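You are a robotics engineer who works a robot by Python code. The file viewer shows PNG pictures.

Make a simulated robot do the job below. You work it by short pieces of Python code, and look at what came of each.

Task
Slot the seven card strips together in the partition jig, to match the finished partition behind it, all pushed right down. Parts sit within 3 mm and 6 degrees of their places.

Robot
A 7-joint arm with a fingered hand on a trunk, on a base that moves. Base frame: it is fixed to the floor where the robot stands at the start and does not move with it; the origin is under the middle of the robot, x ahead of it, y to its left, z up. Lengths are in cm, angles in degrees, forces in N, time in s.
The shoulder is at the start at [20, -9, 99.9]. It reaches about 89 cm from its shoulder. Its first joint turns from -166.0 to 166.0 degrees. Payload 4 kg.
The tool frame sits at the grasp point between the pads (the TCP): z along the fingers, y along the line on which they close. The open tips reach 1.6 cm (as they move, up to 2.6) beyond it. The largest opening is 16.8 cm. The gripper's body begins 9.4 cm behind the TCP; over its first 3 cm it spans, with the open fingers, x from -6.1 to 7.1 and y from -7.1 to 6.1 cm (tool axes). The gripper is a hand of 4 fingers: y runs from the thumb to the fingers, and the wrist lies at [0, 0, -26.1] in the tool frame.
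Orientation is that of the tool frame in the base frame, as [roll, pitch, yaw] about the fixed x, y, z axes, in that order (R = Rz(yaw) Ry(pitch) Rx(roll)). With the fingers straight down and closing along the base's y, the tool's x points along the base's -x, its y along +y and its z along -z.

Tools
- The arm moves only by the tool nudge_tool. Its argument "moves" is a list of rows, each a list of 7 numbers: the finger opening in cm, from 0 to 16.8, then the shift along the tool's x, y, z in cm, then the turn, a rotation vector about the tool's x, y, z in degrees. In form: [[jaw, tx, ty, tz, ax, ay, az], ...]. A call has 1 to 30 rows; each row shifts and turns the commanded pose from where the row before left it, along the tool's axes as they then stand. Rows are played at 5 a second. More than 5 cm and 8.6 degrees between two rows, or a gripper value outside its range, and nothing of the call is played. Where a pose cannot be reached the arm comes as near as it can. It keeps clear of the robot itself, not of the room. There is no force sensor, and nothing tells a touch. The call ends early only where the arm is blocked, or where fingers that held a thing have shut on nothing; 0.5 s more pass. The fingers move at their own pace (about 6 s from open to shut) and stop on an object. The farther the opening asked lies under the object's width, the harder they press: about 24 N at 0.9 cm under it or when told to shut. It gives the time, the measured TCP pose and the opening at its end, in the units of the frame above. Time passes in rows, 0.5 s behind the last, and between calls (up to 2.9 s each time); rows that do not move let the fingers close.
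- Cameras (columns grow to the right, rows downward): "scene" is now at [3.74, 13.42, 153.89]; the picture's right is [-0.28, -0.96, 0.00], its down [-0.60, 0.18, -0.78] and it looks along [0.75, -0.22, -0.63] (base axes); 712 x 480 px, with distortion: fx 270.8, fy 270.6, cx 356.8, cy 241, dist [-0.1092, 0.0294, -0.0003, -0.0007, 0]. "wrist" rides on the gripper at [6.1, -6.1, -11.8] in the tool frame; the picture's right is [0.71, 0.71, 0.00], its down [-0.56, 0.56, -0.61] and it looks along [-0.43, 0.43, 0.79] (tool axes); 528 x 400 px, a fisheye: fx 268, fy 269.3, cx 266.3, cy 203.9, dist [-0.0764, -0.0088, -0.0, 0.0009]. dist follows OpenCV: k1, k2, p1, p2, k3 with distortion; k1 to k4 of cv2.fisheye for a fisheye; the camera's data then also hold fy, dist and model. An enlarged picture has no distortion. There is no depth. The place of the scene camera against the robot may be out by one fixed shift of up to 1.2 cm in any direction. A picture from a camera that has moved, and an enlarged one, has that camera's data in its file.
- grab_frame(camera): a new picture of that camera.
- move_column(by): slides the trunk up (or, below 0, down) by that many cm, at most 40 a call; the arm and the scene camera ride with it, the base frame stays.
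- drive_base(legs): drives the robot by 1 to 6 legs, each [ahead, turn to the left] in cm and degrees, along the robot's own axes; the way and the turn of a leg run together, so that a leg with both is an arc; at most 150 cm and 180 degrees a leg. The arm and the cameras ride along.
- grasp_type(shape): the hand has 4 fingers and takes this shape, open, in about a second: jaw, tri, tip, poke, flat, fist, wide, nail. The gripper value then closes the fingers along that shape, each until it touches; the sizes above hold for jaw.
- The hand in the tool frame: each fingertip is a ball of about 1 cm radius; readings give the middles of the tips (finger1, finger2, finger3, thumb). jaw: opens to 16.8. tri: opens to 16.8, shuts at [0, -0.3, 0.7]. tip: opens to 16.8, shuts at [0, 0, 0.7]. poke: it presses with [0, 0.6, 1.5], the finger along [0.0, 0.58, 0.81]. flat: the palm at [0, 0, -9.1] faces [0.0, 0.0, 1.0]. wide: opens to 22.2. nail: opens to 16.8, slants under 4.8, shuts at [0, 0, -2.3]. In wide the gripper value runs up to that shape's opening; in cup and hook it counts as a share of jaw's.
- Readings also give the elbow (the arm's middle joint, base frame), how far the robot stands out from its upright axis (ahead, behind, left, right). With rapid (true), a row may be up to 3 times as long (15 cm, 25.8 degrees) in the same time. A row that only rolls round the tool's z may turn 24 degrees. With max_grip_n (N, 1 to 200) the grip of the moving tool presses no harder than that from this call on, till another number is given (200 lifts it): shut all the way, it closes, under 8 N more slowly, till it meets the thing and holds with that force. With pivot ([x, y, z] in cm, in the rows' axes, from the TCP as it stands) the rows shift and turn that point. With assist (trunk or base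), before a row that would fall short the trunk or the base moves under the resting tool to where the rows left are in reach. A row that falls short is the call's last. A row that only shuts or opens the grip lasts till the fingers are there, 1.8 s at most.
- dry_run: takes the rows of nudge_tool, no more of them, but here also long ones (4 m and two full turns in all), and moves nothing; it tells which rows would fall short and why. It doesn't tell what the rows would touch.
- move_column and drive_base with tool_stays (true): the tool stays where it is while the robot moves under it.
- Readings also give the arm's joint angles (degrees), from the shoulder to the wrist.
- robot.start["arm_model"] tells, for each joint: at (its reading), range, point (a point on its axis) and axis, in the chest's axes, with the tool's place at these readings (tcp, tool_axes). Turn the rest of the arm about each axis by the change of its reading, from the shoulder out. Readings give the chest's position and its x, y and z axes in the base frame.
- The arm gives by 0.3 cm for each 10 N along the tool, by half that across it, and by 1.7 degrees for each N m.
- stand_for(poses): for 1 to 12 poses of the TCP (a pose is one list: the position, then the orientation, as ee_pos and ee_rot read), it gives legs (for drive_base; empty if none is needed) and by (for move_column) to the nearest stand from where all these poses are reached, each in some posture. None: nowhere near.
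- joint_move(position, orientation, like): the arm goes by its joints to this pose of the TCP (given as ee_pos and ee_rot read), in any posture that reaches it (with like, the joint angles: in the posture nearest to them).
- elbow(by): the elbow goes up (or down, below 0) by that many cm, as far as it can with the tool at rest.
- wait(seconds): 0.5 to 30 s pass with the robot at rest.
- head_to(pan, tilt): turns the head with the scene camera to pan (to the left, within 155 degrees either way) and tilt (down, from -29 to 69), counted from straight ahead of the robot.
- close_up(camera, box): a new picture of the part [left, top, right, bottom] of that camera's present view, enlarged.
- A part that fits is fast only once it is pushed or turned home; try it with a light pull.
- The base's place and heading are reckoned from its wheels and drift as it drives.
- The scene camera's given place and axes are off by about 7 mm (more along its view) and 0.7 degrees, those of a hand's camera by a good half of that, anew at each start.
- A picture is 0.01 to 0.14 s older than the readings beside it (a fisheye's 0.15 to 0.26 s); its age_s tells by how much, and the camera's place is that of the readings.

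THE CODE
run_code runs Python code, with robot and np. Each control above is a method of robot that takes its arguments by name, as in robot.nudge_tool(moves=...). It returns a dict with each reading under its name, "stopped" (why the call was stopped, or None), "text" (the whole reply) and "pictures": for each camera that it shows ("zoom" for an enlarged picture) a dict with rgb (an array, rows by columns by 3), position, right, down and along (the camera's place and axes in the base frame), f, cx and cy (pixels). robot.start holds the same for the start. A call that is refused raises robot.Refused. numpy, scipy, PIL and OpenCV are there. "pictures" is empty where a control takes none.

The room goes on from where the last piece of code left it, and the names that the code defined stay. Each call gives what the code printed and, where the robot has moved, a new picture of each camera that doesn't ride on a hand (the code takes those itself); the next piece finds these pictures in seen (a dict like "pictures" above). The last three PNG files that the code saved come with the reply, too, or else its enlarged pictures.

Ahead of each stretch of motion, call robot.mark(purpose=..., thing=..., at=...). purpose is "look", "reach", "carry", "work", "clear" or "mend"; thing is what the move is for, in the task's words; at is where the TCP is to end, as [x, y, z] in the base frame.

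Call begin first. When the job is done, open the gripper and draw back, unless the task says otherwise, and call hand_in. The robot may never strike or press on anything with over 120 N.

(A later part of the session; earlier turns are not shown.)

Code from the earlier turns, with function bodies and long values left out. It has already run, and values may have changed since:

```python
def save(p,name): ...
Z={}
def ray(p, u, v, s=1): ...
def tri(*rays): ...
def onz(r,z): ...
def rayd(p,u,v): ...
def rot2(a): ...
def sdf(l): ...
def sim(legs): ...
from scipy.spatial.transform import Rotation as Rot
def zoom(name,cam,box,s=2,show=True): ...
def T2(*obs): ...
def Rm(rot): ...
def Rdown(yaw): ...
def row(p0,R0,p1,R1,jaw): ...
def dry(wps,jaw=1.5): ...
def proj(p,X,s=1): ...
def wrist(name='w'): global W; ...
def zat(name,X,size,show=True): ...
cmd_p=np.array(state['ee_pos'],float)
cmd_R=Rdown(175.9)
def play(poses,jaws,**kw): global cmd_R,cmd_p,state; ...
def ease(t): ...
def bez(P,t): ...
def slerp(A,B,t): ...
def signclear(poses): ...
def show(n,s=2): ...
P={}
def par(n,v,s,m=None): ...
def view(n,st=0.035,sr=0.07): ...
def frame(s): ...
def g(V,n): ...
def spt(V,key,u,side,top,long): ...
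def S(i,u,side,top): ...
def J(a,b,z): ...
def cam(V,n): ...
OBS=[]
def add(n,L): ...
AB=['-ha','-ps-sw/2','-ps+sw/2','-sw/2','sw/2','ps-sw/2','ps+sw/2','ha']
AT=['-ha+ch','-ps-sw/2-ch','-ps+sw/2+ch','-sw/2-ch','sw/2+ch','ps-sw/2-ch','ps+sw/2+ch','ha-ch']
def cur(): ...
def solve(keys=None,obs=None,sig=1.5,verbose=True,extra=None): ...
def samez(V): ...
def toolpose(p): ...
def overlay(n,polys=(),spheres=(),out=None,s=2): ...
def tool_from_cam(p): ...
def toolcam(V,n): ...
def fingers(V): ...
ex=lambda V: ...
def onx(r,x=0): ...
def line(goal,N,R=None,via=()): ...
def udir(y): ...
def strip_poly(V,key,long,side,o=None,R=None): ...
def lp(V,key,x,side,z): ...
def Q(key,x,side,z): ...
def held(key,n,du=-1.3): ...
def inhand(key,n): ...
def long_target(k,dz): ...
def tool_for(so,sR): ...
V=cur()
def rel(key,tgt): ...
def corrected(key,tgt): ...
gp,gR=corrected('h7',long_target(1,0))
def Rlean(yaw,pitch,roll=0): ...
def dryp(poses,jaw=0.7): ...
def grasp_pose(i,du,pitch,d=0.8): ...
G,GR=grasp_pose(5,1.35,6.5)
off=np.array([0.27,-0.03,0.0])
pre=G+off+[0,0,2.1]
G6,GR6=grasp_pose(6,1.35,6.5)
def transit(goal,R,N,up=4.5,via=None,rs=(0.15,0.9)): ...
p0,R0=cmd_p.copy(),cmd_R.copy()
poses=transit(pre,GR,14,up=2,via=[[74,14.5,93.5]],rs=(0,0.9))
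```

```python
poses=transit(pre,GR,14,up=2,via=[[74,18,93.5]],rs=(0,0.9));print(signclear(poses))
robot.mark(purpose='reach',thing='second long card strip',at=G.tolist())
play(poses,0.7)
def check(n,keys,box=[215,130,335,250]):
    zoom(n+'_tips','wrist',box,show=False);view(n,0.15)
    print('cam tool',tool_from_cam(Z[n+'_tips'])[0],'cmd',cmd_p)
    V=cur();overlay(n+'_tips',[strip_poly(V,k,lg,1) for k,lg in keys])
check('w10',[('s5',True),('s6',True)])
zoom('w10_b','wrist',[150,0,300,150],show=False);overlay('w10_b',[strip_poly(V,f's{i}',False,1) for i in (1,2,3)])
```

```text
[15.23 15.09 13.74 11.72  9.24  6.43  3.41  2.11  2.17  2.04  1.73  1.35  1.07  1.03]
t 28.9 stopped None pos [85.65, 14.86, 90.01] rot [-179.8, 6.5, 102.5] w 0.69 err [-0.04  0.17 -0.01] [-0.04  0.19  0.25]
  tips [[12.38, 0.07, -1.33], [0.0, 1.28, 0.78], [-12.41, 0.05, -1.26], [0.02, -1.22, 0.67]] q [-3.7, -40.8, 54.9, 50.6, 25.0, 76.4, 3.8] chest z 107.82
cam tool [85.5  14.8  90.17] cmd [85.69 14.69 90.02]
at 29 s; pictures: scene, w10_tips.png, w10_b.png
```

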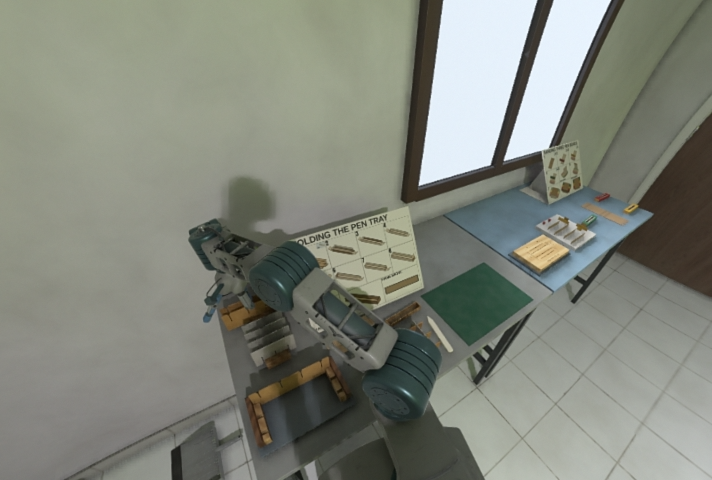

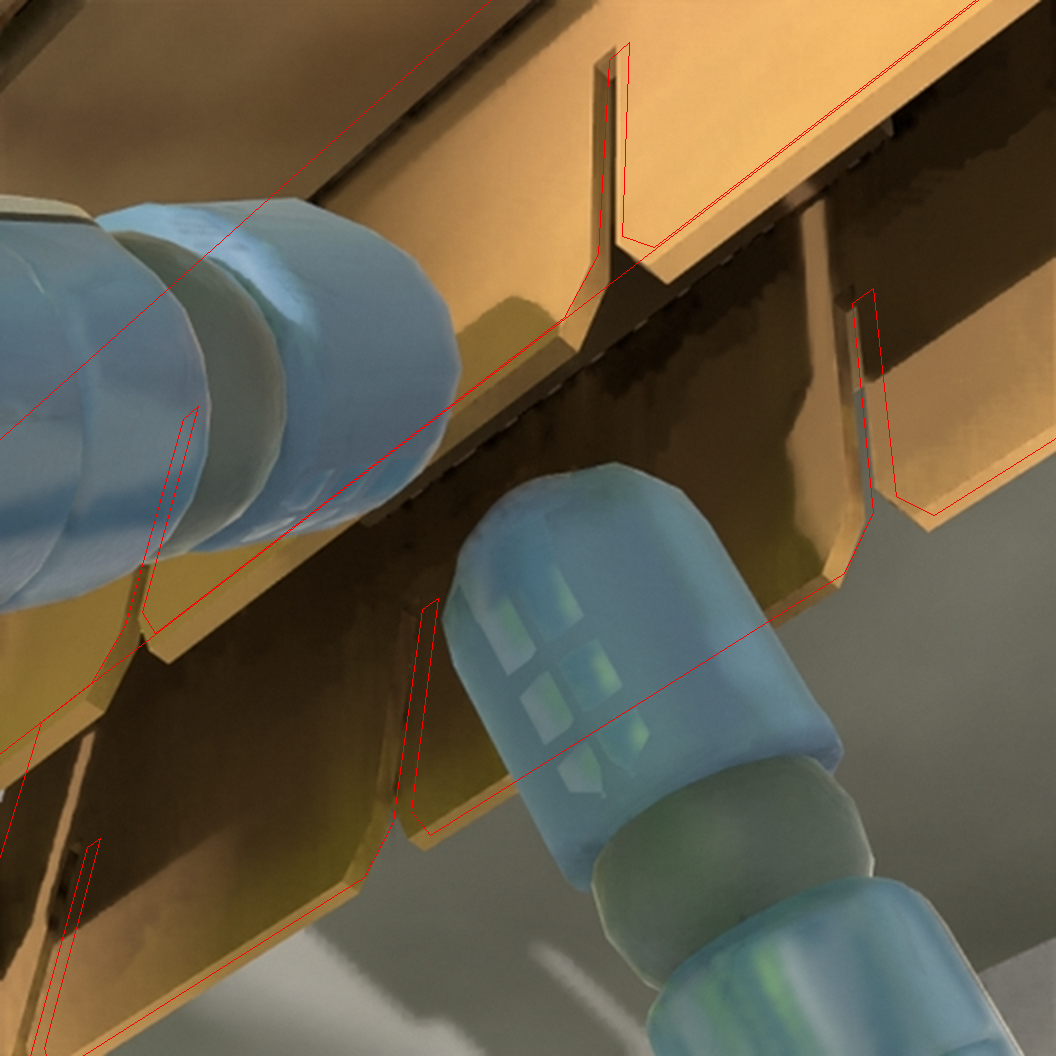

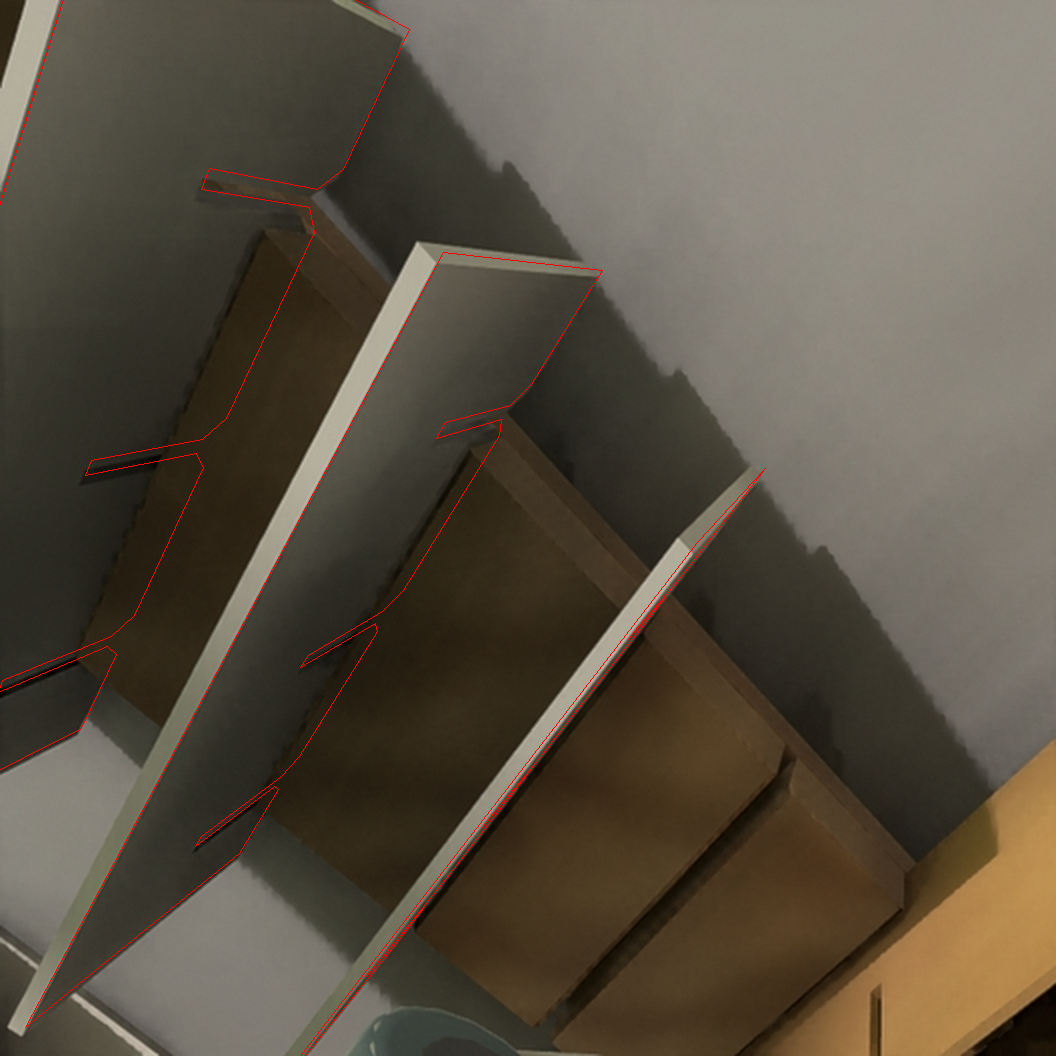

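```python
n0=len(OBS)
def clone(new,old,s): par(new,P[old][0].copy(),np.array(s))
clone('s5b','s5',[0.5,0.3,0.02,0.5,3,0.1])
add('w10_tips',[(Q('s5b','.5*pl+mo',1,'0'),(667,284)),(Q('s5b','.5*pl-mo',1,'0'),(577,353)),(Q('s5b','-.5*pl+mo',1,'0'),(168,664)),(Q('s5b','-.5*pl-mo',1,'0'),(103,712)),(Q('s5b','.5*pl+w',-1,'-sd'),(615,47)),(Q('s5b','.5*pl-w',-1,'-sd'),(595,64)),
 (Q('s6','.5*pl+mo',1,'0'),(929,532)),(Q('s6','.5*pl-mo',1,'0'),(840,588)),(Q('s6','-.5*pl+mo',1,'0'),(424,851)),(Q('s6','-.5*pl-mo',1,'0'),(358,892))])
add('w10_b',[(S(2,'L',-1,1),(418,241)),(S(2,'L',1,1),(437,261)),(S(2,'L',1,0),(598,278)),(S(2,'R',-1,1),(7,1026)),(S(2,'R',1,1),(21,1036)),(S(1,'L',1,0),(405,39))])
P['vw10'][2][3:]=0.12
solve(keys=['vw10','s5b'],obs=OBS[n0:])
def truetool(n):
    V=cur();o,R=tool_from_cam(Z[n]);v=V['v'+n.split('_')[0]]
    c=np.array(Z[n]['position']);D=Rot.from_rotvec(v[3:],degrees=True).as_matrix();return c+v[:3]+D@(o-c),D@R
print(truetool('w10_tips')[0]);inhand('s5b','w10_tips')
print(grasp_pose('5b',1.35,6.5)[0])
```

```text
vw10 [0.005, 0.065, -0.089, 0.059, 0.123, -0.048] +- [0.02 0.02 0.01 0.07 0.07 0.04]
s5b [86.006, 13.392, 88.107, 102.177, 1.949, 0.002] +- [0.01 0.01 0.02 0.14 0.24 0.09]
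rms 0.7685334332997942
[85.48 14.87 90.06]
in hand [-1.32  0.21  2.12] [1.82 6.5  0.05]
[85.63 14.76 87.92]
at 29 s; pictures: none, as the robot has not moved
```

```python
goal=cmd_p+[0.1,0.0,-2.14]
ps=line(goal,5,via=[goal+[0,0,1.9]])
play(ps+[ps[-1]]*2,[0.7]*6+[0])
check('w11',[('s5b',True),('s6',True)])
```

```text
t 31.5 stopped None pos [85.69, 14.77, 87.93] rot [-179.8, 6.5, 102.5] w 0.08 err [-0.1   0.08  0.05] [-0.04  0.19  0.25]
  tips [[11.54, -0.04, -0.51], [0.02, 0.68, 0.65], [-11.43, -0.04, -0.46], [0.03, -0.65, 0.53]] q [-0.3, -44.5, 58.4, 48.6, 22.7, 75.0, 6.5] chest z 107.83
cam tool [85.63 14.73 87.87] cmd [85.79 14.69 87.88]
at 31 s; pictures: scene, w11_tips.png
```

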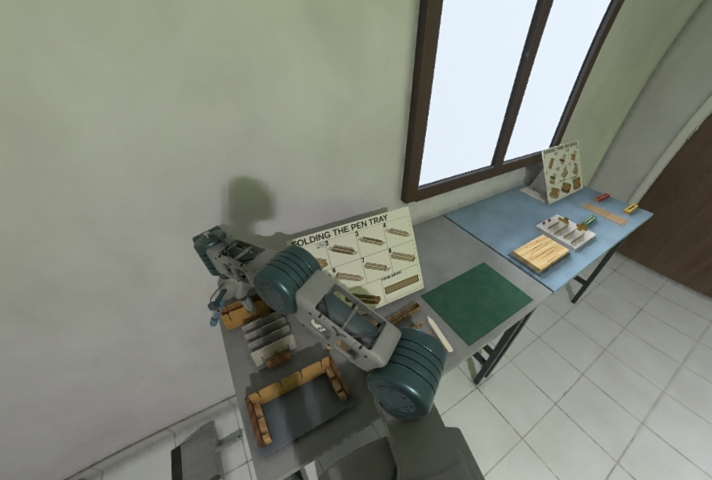

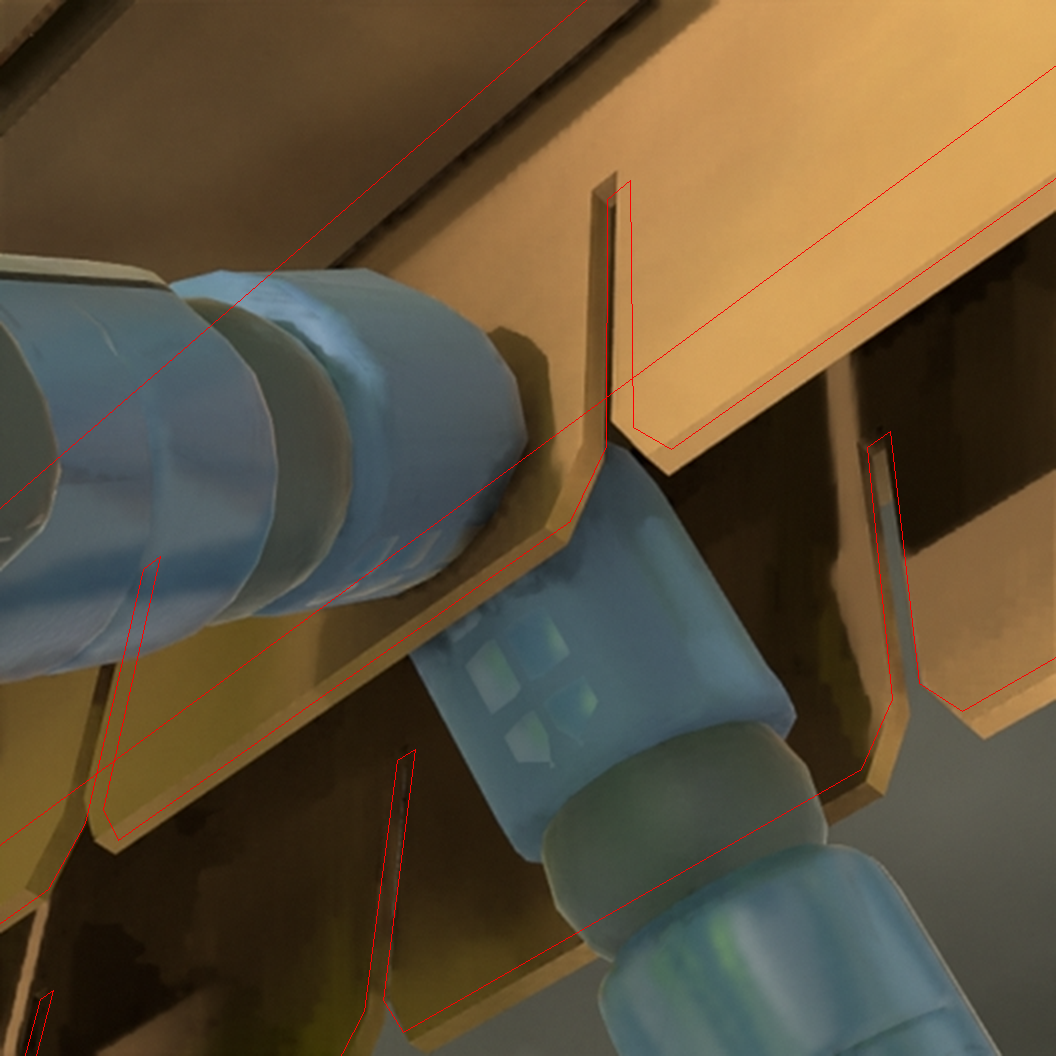

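```python
def rounded(pts,rad):
    pts=[np.array(p,float) for p in pts];out=[pts[0]]
    for i in range(1,len(pts)-1):
        a,b,c=pts[i-1:i+2];r=rad[i-1] if np.ndim(rad) else rad
        r1=min(r,np.linalg.norm(b-a)*(0.5 if i>1 else 1));r2=min(r,np.linalg.norm(c-b)*(0.5 if i<len(pts)-2 else 1))
        A=b+(a-b)/np.linalg.norm(a-b)*r1;C=b+(c-b)/np.linalg.norm(c-b)*r2
        out+=[bez([A,b,C],t) for t in np.linspace(0,1,20)]
    out.append(pts[-1]);return np.array(out)
def path(pts,rad,N,R,rs=(0.2,0.8)):
    C=rounded([cmd_p]+list(pts),rad);sl=np.r_[0,np.cumsum(np.linalg.norm(np.diff(C,axis=0),axis=1))];sl/=sl[-1]
    out=[]
    for i in range(1,N+1):
        s=ease(i/N);out.append((np.array([np.interp(s,sl,C[:,k]) for k in range(3)]),slerp(cmd_R,R,ease((i/N-rs[0])/(rs[1]-rs[0])))))
    return out
t_h,R_h=inhand('h7','w7_a')
gp,gR=tool_for(*long_target(0,4.3));gp=gp+[0.15,-0.07,0]
poses=path([cmd_p+[0,0,5],cmd_p+[-3.5,-0.3,9.3],[gp[0],gp[1],97.2],gp],[2,2.5,2.5],22,gR)
print(np.array([p for p,_ in poses]))
robot.mark(purpose='carry',thing='second long card strip',at=(gp-[0,0,4.3]).tolist())
if dryp(poses,0):
    play(poses,0)
    wrist(None);zoom('w12_tips','wrist',[195,130,325,260]);zoom('w12_a','wrist',[280,30,410,160]);zoom('w12_R','wrist',[118,128,193,203]);view('w12',0.12,0.1)
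    zoom('s12_jig','scene',[240,355,360,436],show=False)
```

```text
in hand [-1.43  0.13 -0.16] [1.81 6.58 0.25]
[[85.79 14.69 88.13]
 [85.79 14.69 88.85]
 [85.79 14.69 89.99]
 [85.75 14.69 91.51]
 [85.26 14.65 93.28]
 [84.04 14.54 95.02]
 [82.3  14.31 96.58]
 [79.91 13.77 97.18]
 [77.3  13.1  97.18]
 [74.6  12.39 97.18]
 [71.86 11.68 97.19]
 [69.11 10.97 97.19]
 [66.42 10.27 97.19]
 [63.81  9.59 97.19]
 [61.34  8.95 97.2 ]
 [59.05  8.35 97.2 ]
 [57.03  7.83 96.9 ]
 [56.05  7.57 95.44]
 [55.98  7.55 93.93]
 [55.98  7.55 92.78]
 [55.98  7.55 92.06]
 [55.98  7.55 91.81]]
every row is in reach
t 36.3 stopped None pos [55.77, 7.65, 91.85] rot [178.0, 6.7, 100.8] w 0.07 err [-0.21  0.1   0.04] [-0.08 -0.21  0.29]
  tips [[10.73, -0.03, -0.04], [0.02, 0.68, 0.65], [-10.06, 0.0, 0.3], [0.03, -0.65, 0.53]] q [46.1, -117.6, 24.2, 99.0, 10.7, 60.9, 47.4] chest z 107.82
at 36 s; pictures: scene, w12_tips.png, w12_a.png, w12_R.png
```

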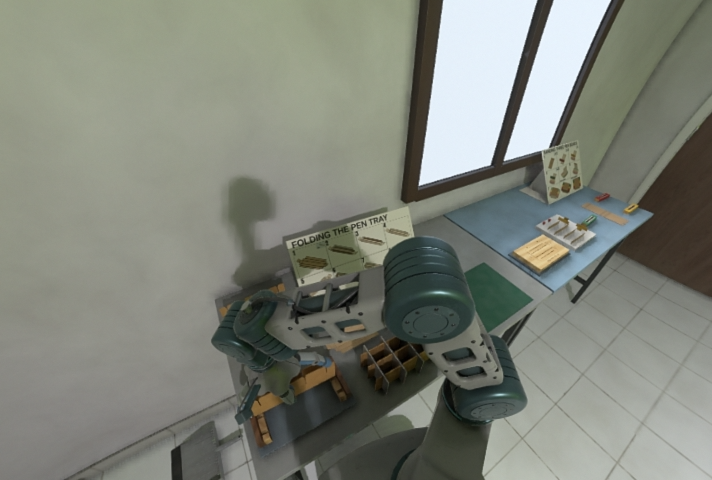

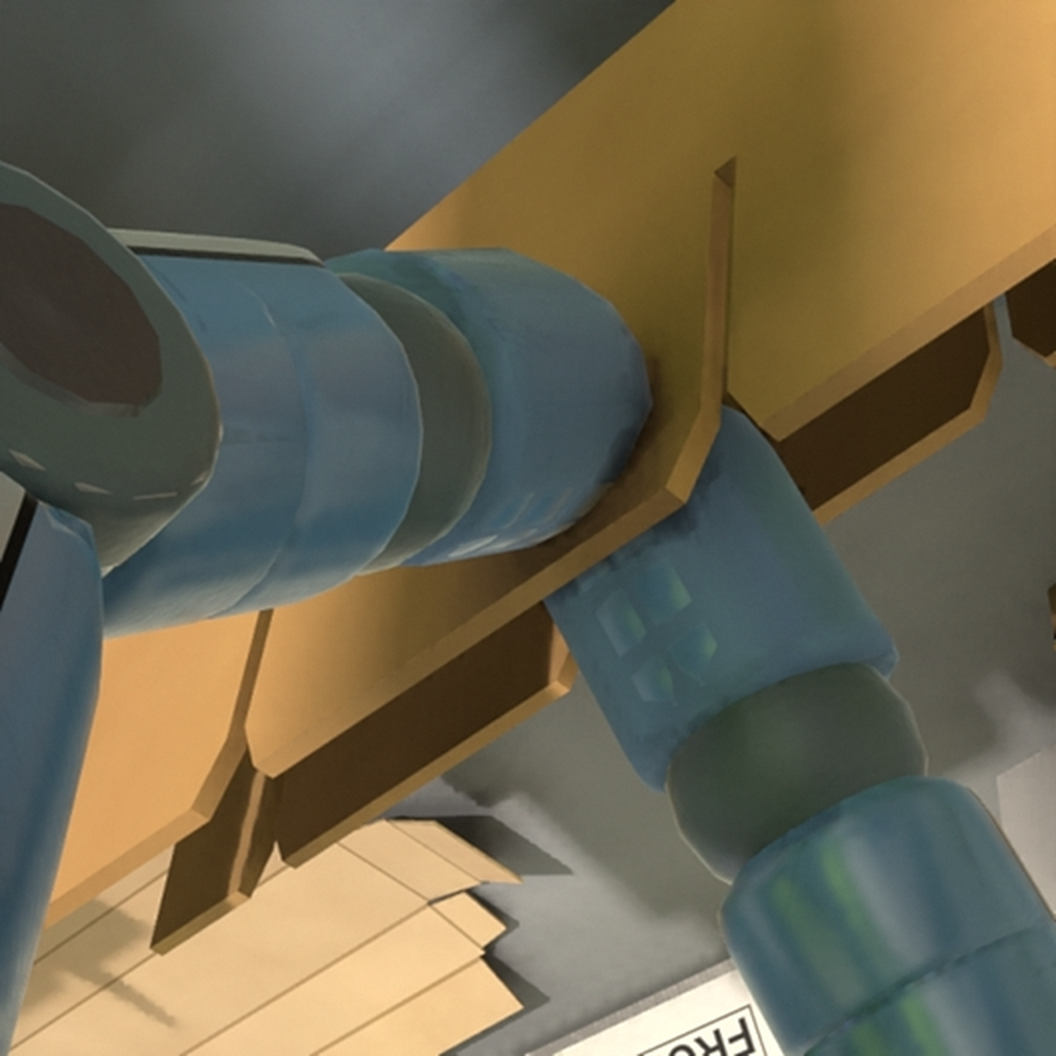

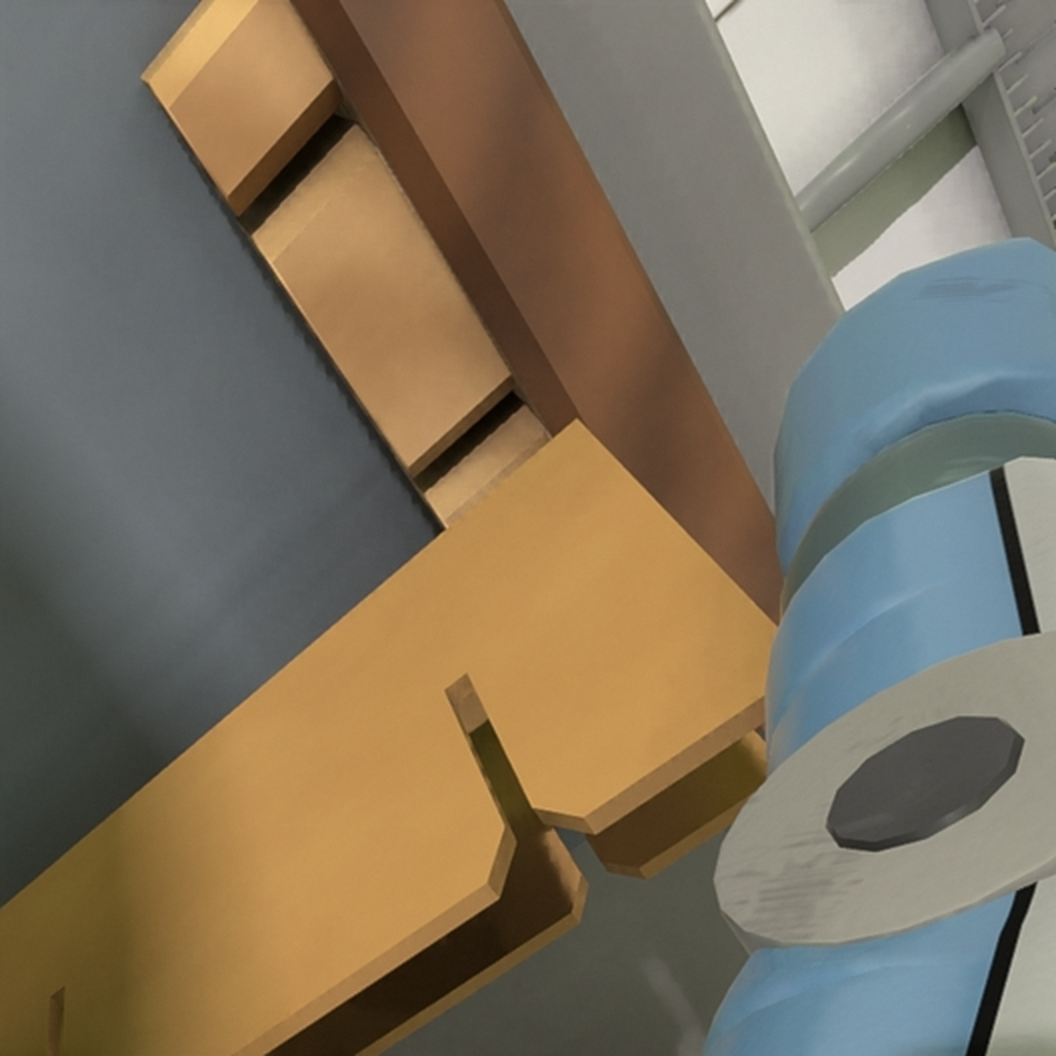

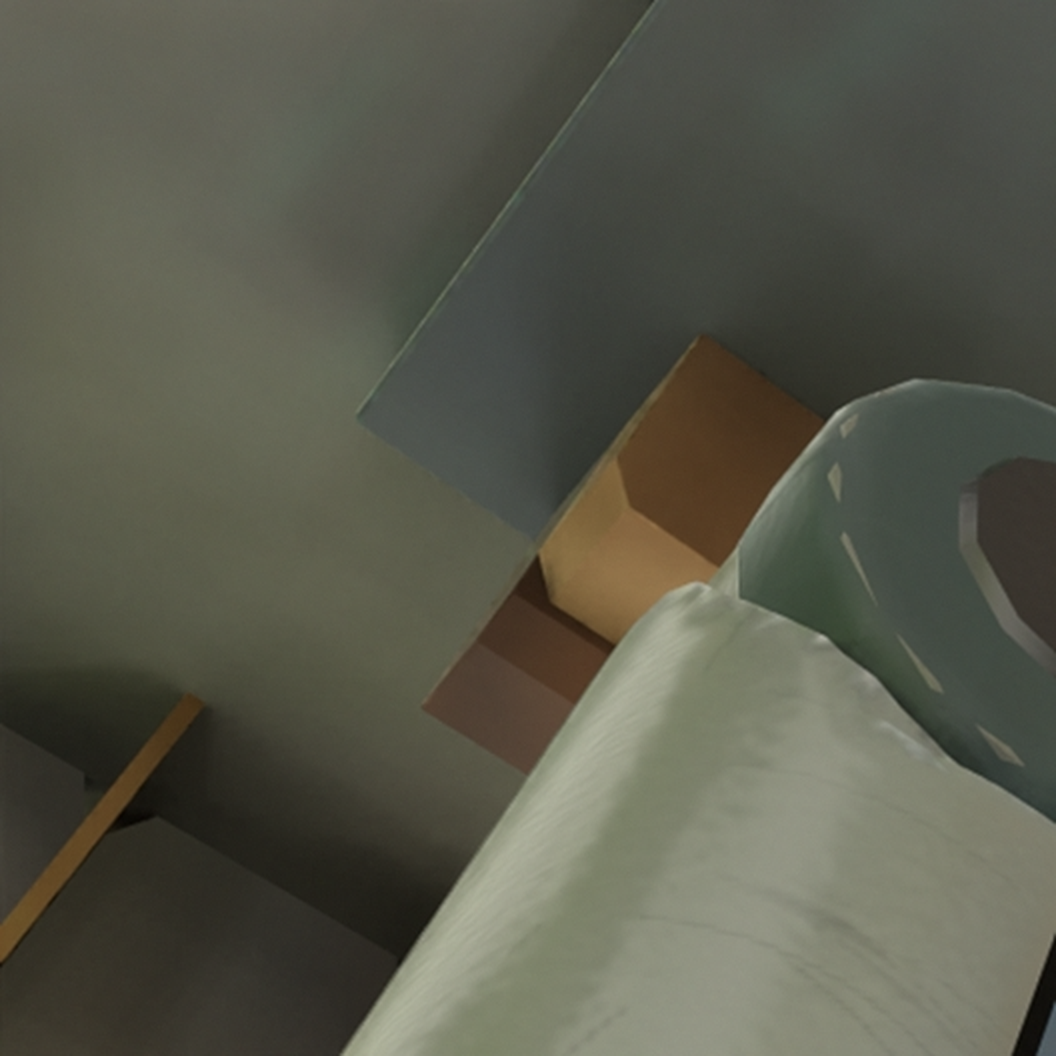

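```python
n0=len(OBS)
def newstrip(key,tgt,s=[2,2,2,10,10,10]):
    o,R=tgt;par(key,[*o,np.degrees(np.arctan2(R[1,0],R[0,0]))%360,0,0],np.array(s))
newstrip('h12',long_target(0,4.3));newstrip('pf',long_target(1,0),[0.3,0.3,0.3,0.5,2,1])
def addq(n,key,L): add(n,[(Q(key,x,sd,z),uv) for x,sd,z,uv in L])
addq('w12_a','h12',[('Ll/2',-1,'-H',(578,418)),('1.5*pl+w',-1,'-sd',(468,673)),('1.5*pl-w',-1,'-sd',(445,691)),('1.5*pl+mo',1,'0',(595,835)),('1.5*pl-mo',1,'0',(499,900)),('1.5*pl+mo',-1,'0',(582,818)),('1.5*pl-mo',-1,'0',(487,883)),('1.5*pl+w',-1,'-cv',(532,808)),('.5*pl+w',-1,'-sd',(65,986))])
addq('w12_tips','h12',[('.5*pl+w',-1,'-sd',(737,155)),('.5*pl-w',-1,'-sd',(714,173)),('.5*pl+mo',1,'0',(778,440)),('.5*pl-mo',1,'0',(684,504)),('.5*pl-mo',-1,'0',(665,488)),('.5*pl+w',-1,'-cv',(728,390)),('-.5*pl+mo',1,'0',(273,778)),('-.5*pl-mo',1,'0',(207,822)),('-.5*pl-mo',-1,'0',(190,809))])
addq('w12_tips','pf',[('-Ll/2',1,'0',(161,955)),('-Ll/2',-1,'0',(150,947)),('-1.5*pl-mo',1,'0',(248,899)),('-1.5*pl+mo',1,'0',(295,868)),('-.5*pl-mo',1,'0',(568,692)),('.5*pl-mo',1,'0',(982,421))])
addq('w12_a','pf',[('1.5*pl+mo',1,'0',(646,879)),('1.5*pl-mo',1,'0',(579,922))])
add('w12_a',[(J(AB[0],'bi','ht-jc'),(141,77)),(J(AT[0],'bi','ht'),(170,108)),(J(AT[1],'bi','ht'),(227,198)),(J(AT[1],'bs','ht'),(333,77)),(J(AB[2],'bi','ht-jc'),(251,236)),(J(AB[2],'bs','ht-jc'),(355,123)),(J(AT[3],'bi','ht'),(409,467)),(J(AT[3],'bs','ht'),(511,374)),(J(AB[4],'bi','ht-jc'),(425,494))])
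add('w12_R',[(J(AB[0],'-bi','0'),(701,335)),(J(AT[0],'-bi','ht'),(630,506)),(J(AT[0],'-bs','ht'),(550,600)),(J(AB[0],'-bi','ht-jc'),(616,454)),(J('-ha','-bo','hs'),(422,708))])
solve(keys=['vw12','h12','pf'],obs=OBS[n0:])
rel('h12',long_target(0,0));rel('pf',long_target(1,0));inhand('h12','w12_a');
```

```text
vw12 [0.058, -0.016, -0.059, 0.016, 0.01, -0.092] +- [0.02 0.02 0.02 0.06 0.07 0.03]
h12 [56.205, 6.158, 92.19, 100.613, 0.506, -2.148] +- [0.01 0.01 0.02 0.07 0.13 0.1 ]
pf [59.948, 6.937, 87.884, 100.4, -0.452, -0.132] +- [0.03 0.01 0.04 0.13 1.96 0.18]
rms 1.3889102310779715
  big w12_a [141.  77.] [8.03 4.37]
top mid (left,near,up) [-0.11  0.02  4.35] rot [ 0.51 -2.15  0.23]
  bottom end 10.4 [0.15 0.13 4.75]
  bottom end -10.4 [0.16 0.05 3.97]
top mid (left,near,up) [-0.01 -0.02  0.05] rot [-0.45 -0.13  0.01]
  bottom end 10.4 [ 0.   -0.07  0.07]
  bottom end -10.4 [ 0.   -0.08  0.02]
in hand [-1.49  0.07 -0.18] [2.42 8.82 0.13]
at 36 s; pictures: none, as the robot has not moved
```

```python
gp,gR=corrected('h12',long_target(0,0));print(gp,cmd_p)
poses=[(gp+[0,0,h],gR) for h in (4.1,3.7,3.2,2.8,2.4,2.0,1.6,1.1,0.6,0.2,-0.08)]
play(poses,0)
zoom('w13_a','wrist',[280,30,410,160]);zoom('s13_jig','scene',[240,355,360,436]);view('w13',0.12)
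print(tool_from_cam(Z['w13_a'])[0])
```

```text
[56.    7.65 87.4 ] [55.98  7.55 91.81]
t 38.6 stopped None pos [55.79, 7.85, 87.35] rot [177.6, 8.7, 100.2] w 0.06 err [-0.21  0.2   0.03] [ 0.05 -0.07 -0.02]
  tips [[10.73, -0.03, -0.04], [0.02, 0.68, 0.65], [-10.06, 0.0, 0.3], [0.03, -0.65, 0.53]] q [44.6, -117.5, 29.8, 100.4, 11.6, 55.5, 49.2] chest z 107.83
[55.87  7.62 87.59]
at 39 s; pictures: scene, w13_a.png, s13_jig.png
```

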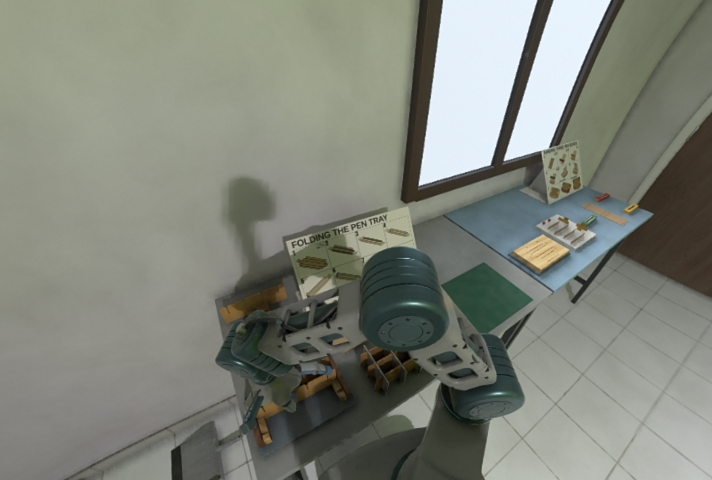

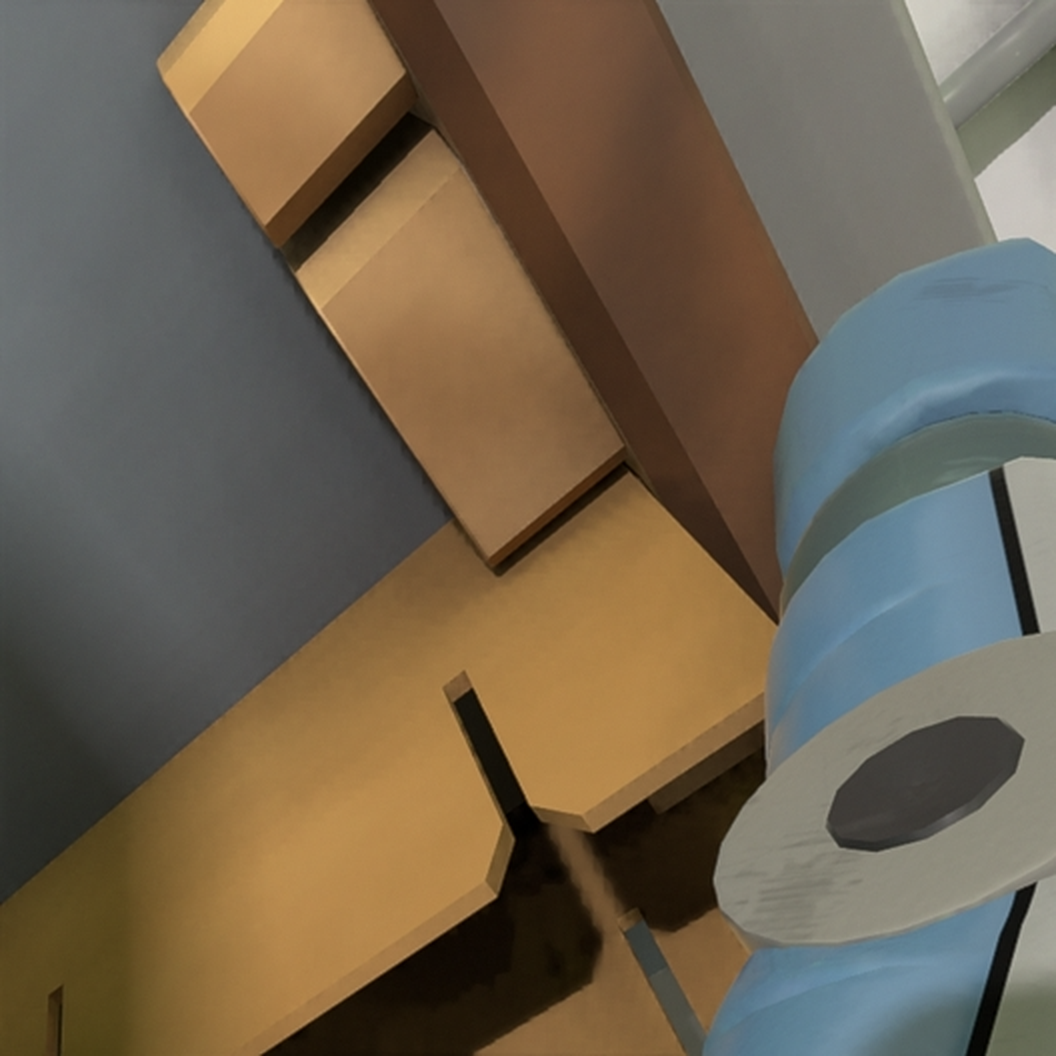

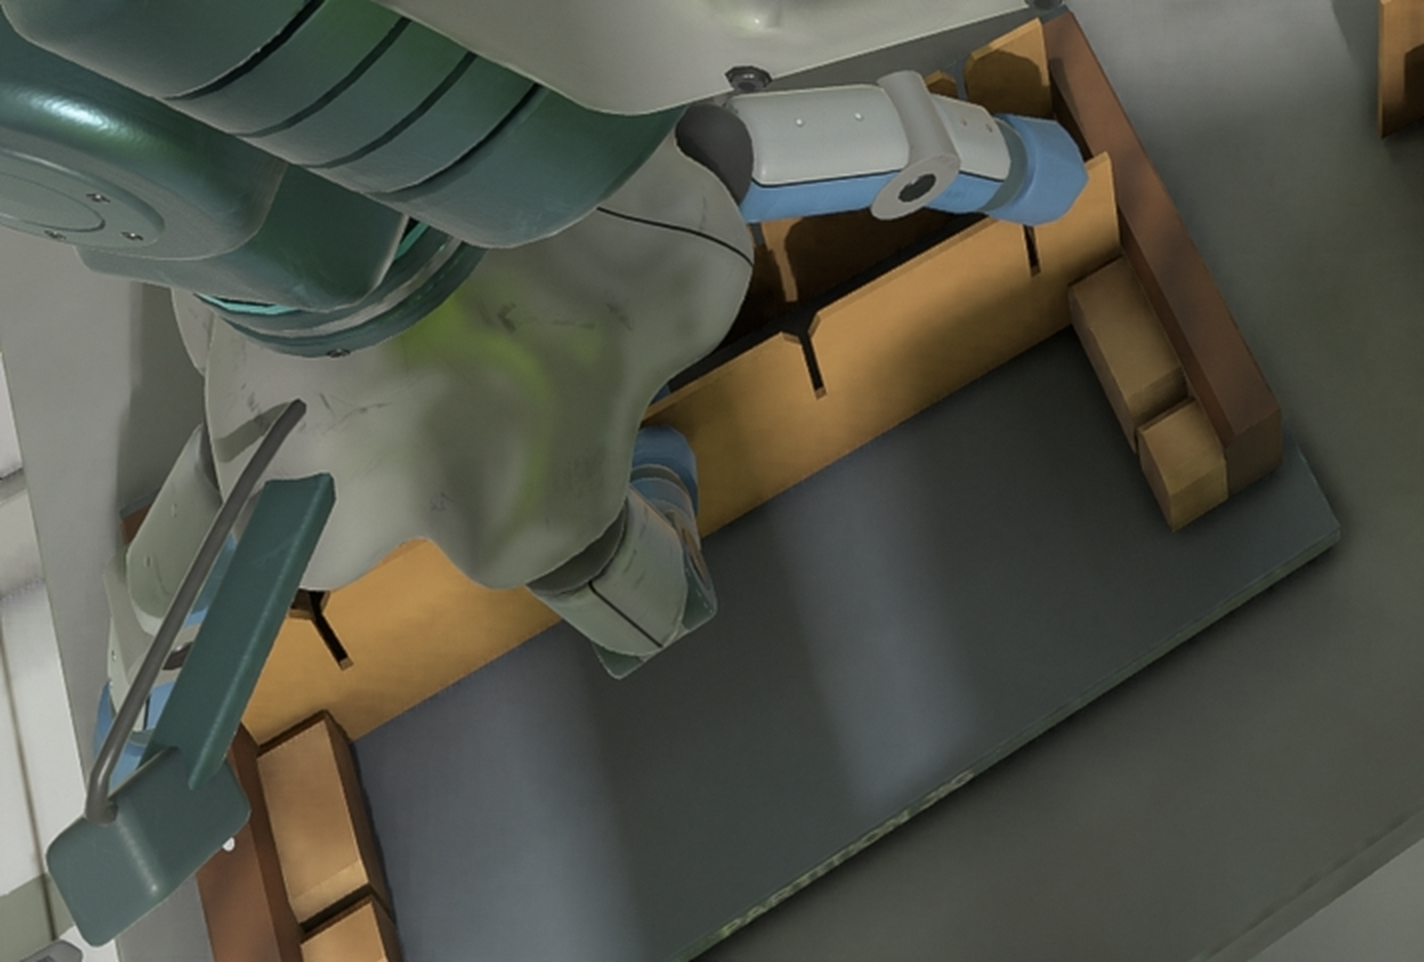

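```python
G,GR=grasp_pose(6,1.35,3.0,d=0.85);print(G)
pre=G+np.array([0.3,-0.08,2.1])
t_h,R_h=inhand('h12','w12_a')
gp,gR=tool_for(*long_target(-1,4.3))
ok=dryp([(cmd_p+[0,0,5],cmd_R),(pre+[0,0,2],GR),(pre-[0,0,2.2],GR),(pre+[0,0,1.5],GR),(pre+[-6,-0.8,7.2],GR),(gp+[0,0,5],gR),(gp-[0,0,4.4],gR)])
p0,R0=cmd_p.copy(),cmd_R.copy()
poses=path([p0+[0,0,5.3],[74,14.8,93],[pre[0],pre[1]+0.2,92.5],pre],[2.8,6,2.3],20,GR)
print(np.array([p for p,_ in poses]),signclear(poses))
if ok and dryp(poses):
    robot.mark(purpose='clear',thing='second long card strip',at=p0.tolist())
    play([(p0,R0)],0.7)
    robot.mark(purpose='reach',thing='third long card strip',at=G.tolist())
    play(poses,[0.7]*5+[1.1]*15)
    check('w14',[('s6',True)])
    zoom('s14_jig','scene',[240,350,360,431])
```

```text
[88.54 15.37 87.87]
in hand [-1.49  0.07 -0.18] [2.42 8.82 0.13]
every row is in reach
[[56.    7.65 87.62]
 [56.    7.65 88.45]
 [56.    7.65 89.76]
 [56.32  7.78 91.44]
 [57.86  8.39 92.6 ]
 [60.08  9.27 92.71]
 [62.53 10.24 92.76]
 [65.15 11.28 92.82]
 [67.88 12.37 92.87]
 [70.69 13.4  92.92]
 [73.58 14.2  92.92]
 [76.46 14.74 92.89]
 [79.26 15.04 92.82]
 [81.89 15.17 92.73]
 [84.29 15.28 92.65]
 [86.38 15.37 92.58]
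 [88.03 15.42 92.15]
 [88.74 15.37 91.08]
 [88.84 15.31 90.26]
 [88.84 15.29 89.97]] [18.23 18.5  18.92 19.15 17.96 15.72 13.21 10.52  7.7   4.79  2.4   2.46  2.29  1.98  1.7   1.46  1.24  1.07  1.    0.97]
every row is in reach
t 39.7 stopped None pos [55.9, 7.67, 87.41] rot [177.6, 8.8, 100.2] w 0.5 err [-0.1   0.02  0.09] [-0.05 -0.09 -0.02]
  tips [[10.84, -0.01, -0.17], [-0.02, 1.03, 0.67], [-10.36, -0.04, 0.21], [0.01, -1.0, 0.53]] q [44.5, -117.5, 29.9, 100.4, 11.7, 55.4, 49.2] chest z 107.82
t 44.2 stopped None pos [88.65, 15.44, 89.82] rot [179.9, 3.4, 102.3] w 1.05 err [-0.19  0.15 -0.15] [-0.37 -0.18  0.11]
  tips [[12.43, -0.01, -1.32], [0.01, 1.51, 0.76], [-12.39, 0.04, -1.19], [0.03, -1.54, 0.66]] q [-7.7, -31.9, 60.5, 40.2, 18.5, 80.1, 5.0] chest z 107.83
cam tool [88.44 15.3  90.08] cmd [88.84 15.29 89.97]
at 44 s; pictures: scene, w14_tips.png, s14_jig.png
```

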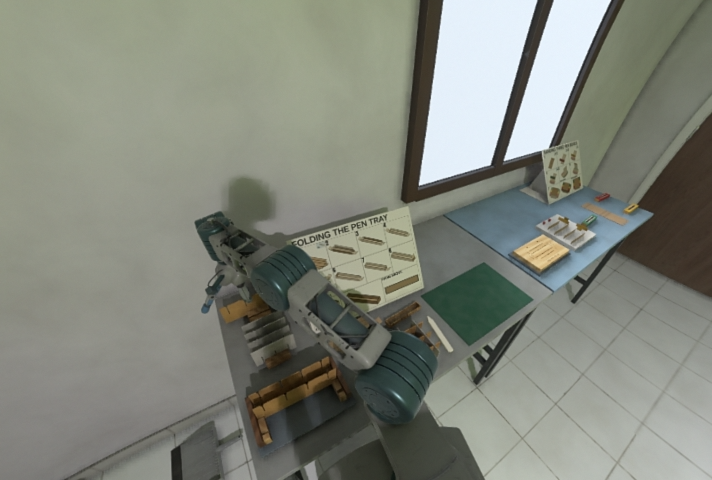

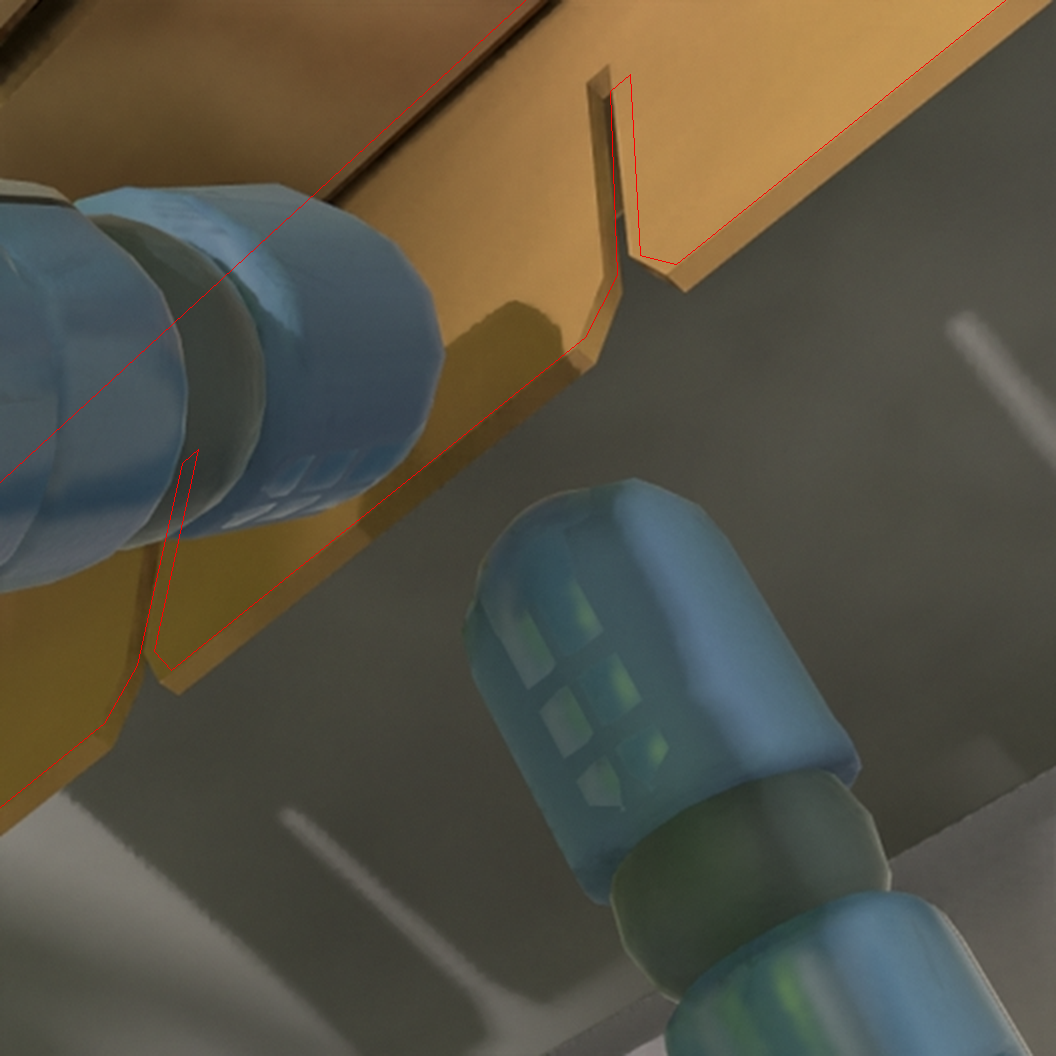

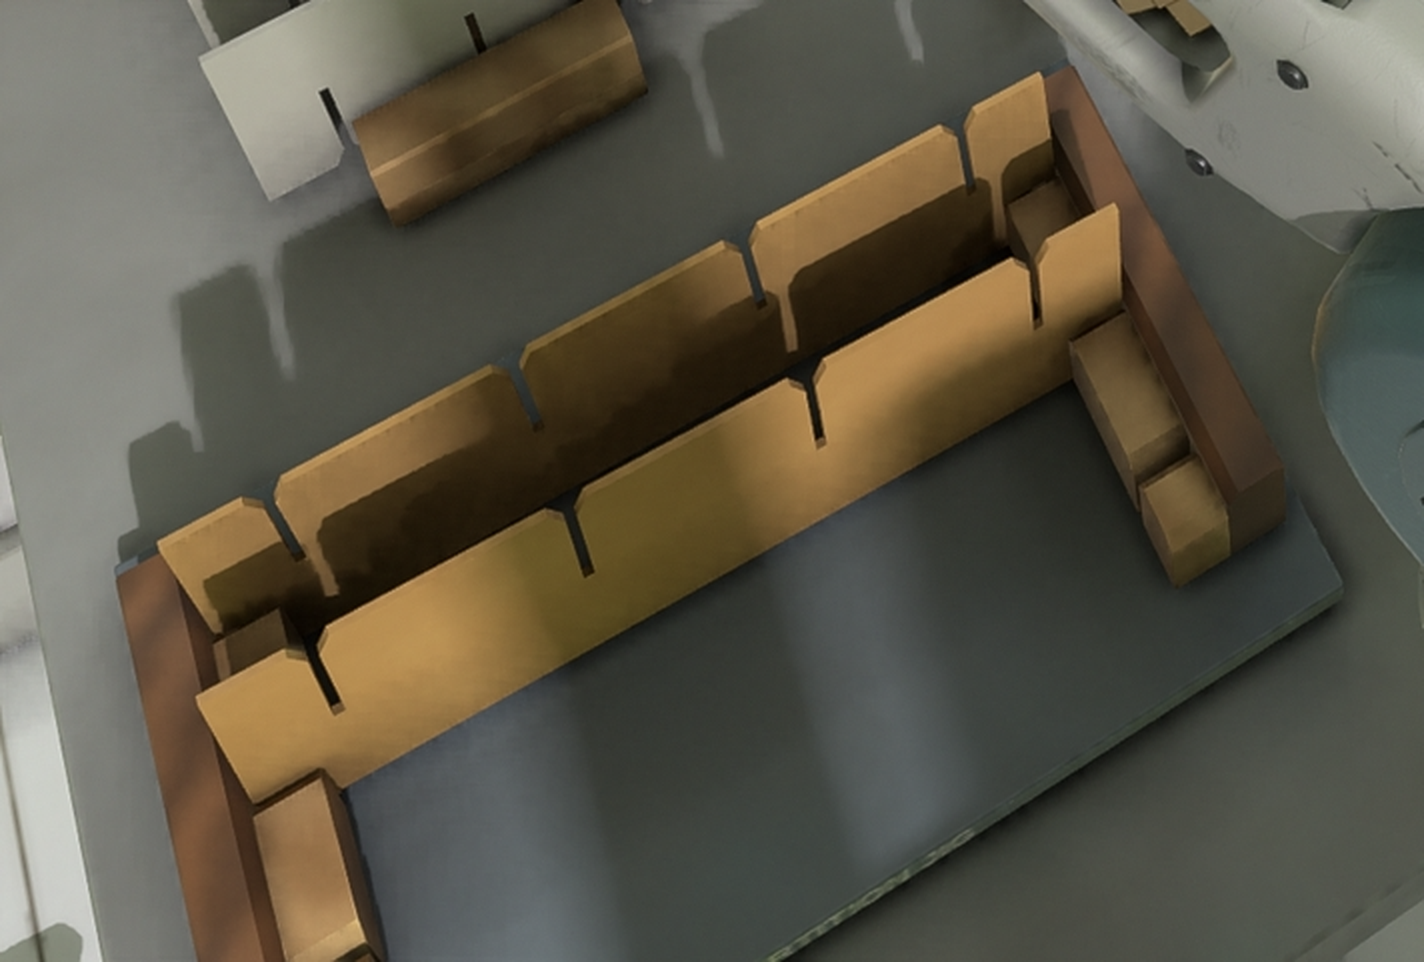

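```python
goal=cmd_p+[0.2,0.05,-2.17]
ps=line(goal,5,via=[goal+[0,0,1.9]])
play(ps+[ps[-1]]*2,[1.1]*6+[0])
check('w15',[('s6',True)])
```

```text
t 46.6 stopped None pos [89.04, 15.48, 87.67] rot [179.8, 3.3, 102.3] w 0.02 err [-0.    0.14 -0.13] [-0.25 -0.26  0.12]
  tips [[12.2, 0.06, -1.12], [-0.05, 0.69, 0.61], [-12.28, -0.09, -1.06], [0.01, -0.88, 0.61]] q [-4.2, -35.9, 65.4, 36.3, 16.6, 79.2, 7.5] chest z 108.39
cam tool [88.9  15.35 87.72] cmd [89.04 15.34 87.8 ]
at 47 s; pictures: scene, w15_tips.png
```

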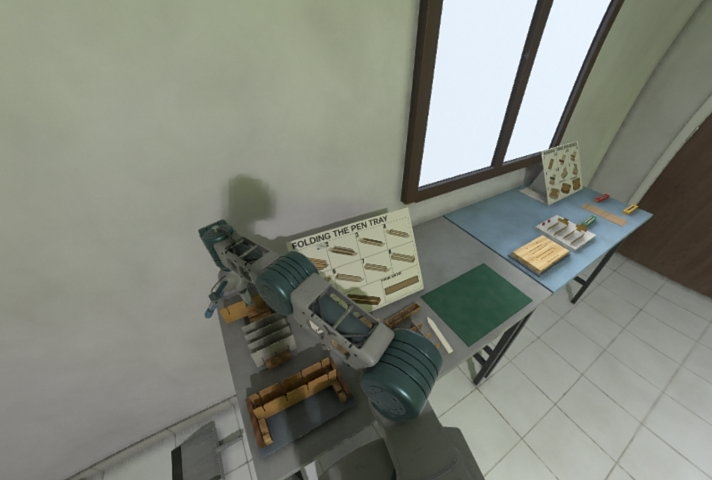

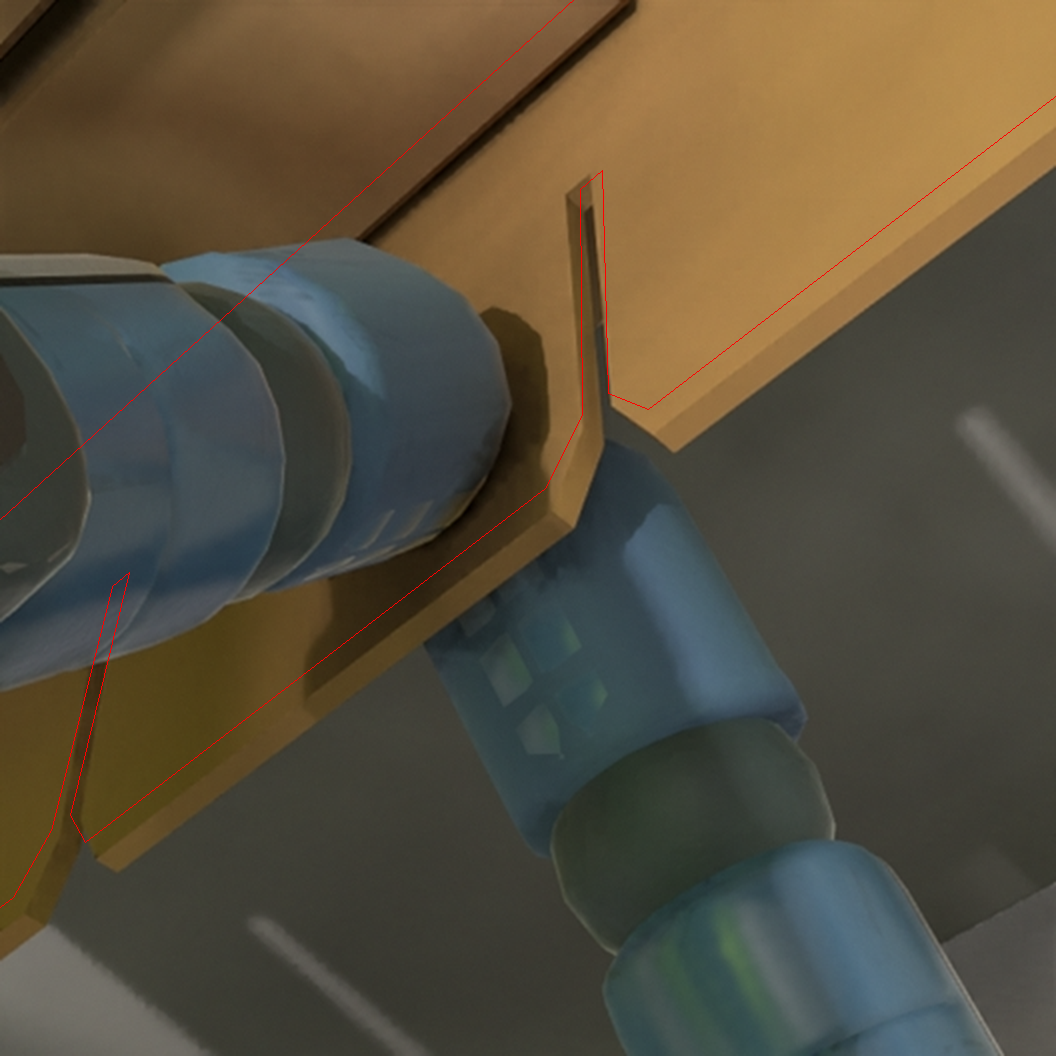

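```python
gp,gR=tool_for(*long_target(-1,4.5));gp=gp+[0.15,-0.07,0];gR=slerp(gR,Rlean(100.3,0),0.1)
poses=path([cmd_p+[0,0,4.2],cmd_p+[-6.0,-0.8,9.7],[gp[0],gp[1],97.3],gp],[1.7,2.5,2.5],24,gR,rs=(0.2,0.5))
robot.mark(purpose='carry',thing='third long card strip',at=(gp-[0,0,4.5]).tolist())
if dryp(poses,0):
    play(poses,0)
    wrist(None);zoom('w16_tips','wrist',[195,130,325,260]);zoom('w16_a','wrist',[280,30,410,160]);zoom('w16_c','wrist',[185,200,285,300]);view('w16',0.12,0.1)
    zoom('s16_jig','scene',[240,365,360,446],show=False)
```

```text
every row is in reach
t 51.7 stopped None pos [52.41, 7.07, 91.8] rot [177.8, 7.9, 100.5] w 0.16 err [ 0.09  0.14 -0.13] [ 0.04 -0.01  0.16]
  tips [[10.72, 0.0, -0.07], [0.03, 0.69, 0.53], [-10.94, -0.04, -0.09], [0.05, -0.83, 0.43]] q [41.2, -119.0, 19.6, 107.5, 10.8, 58.7, 54.2] chest z 108.51
at 52 s; pictures: scene, w16_tips.png, w16_a.png, w16_c.png
```

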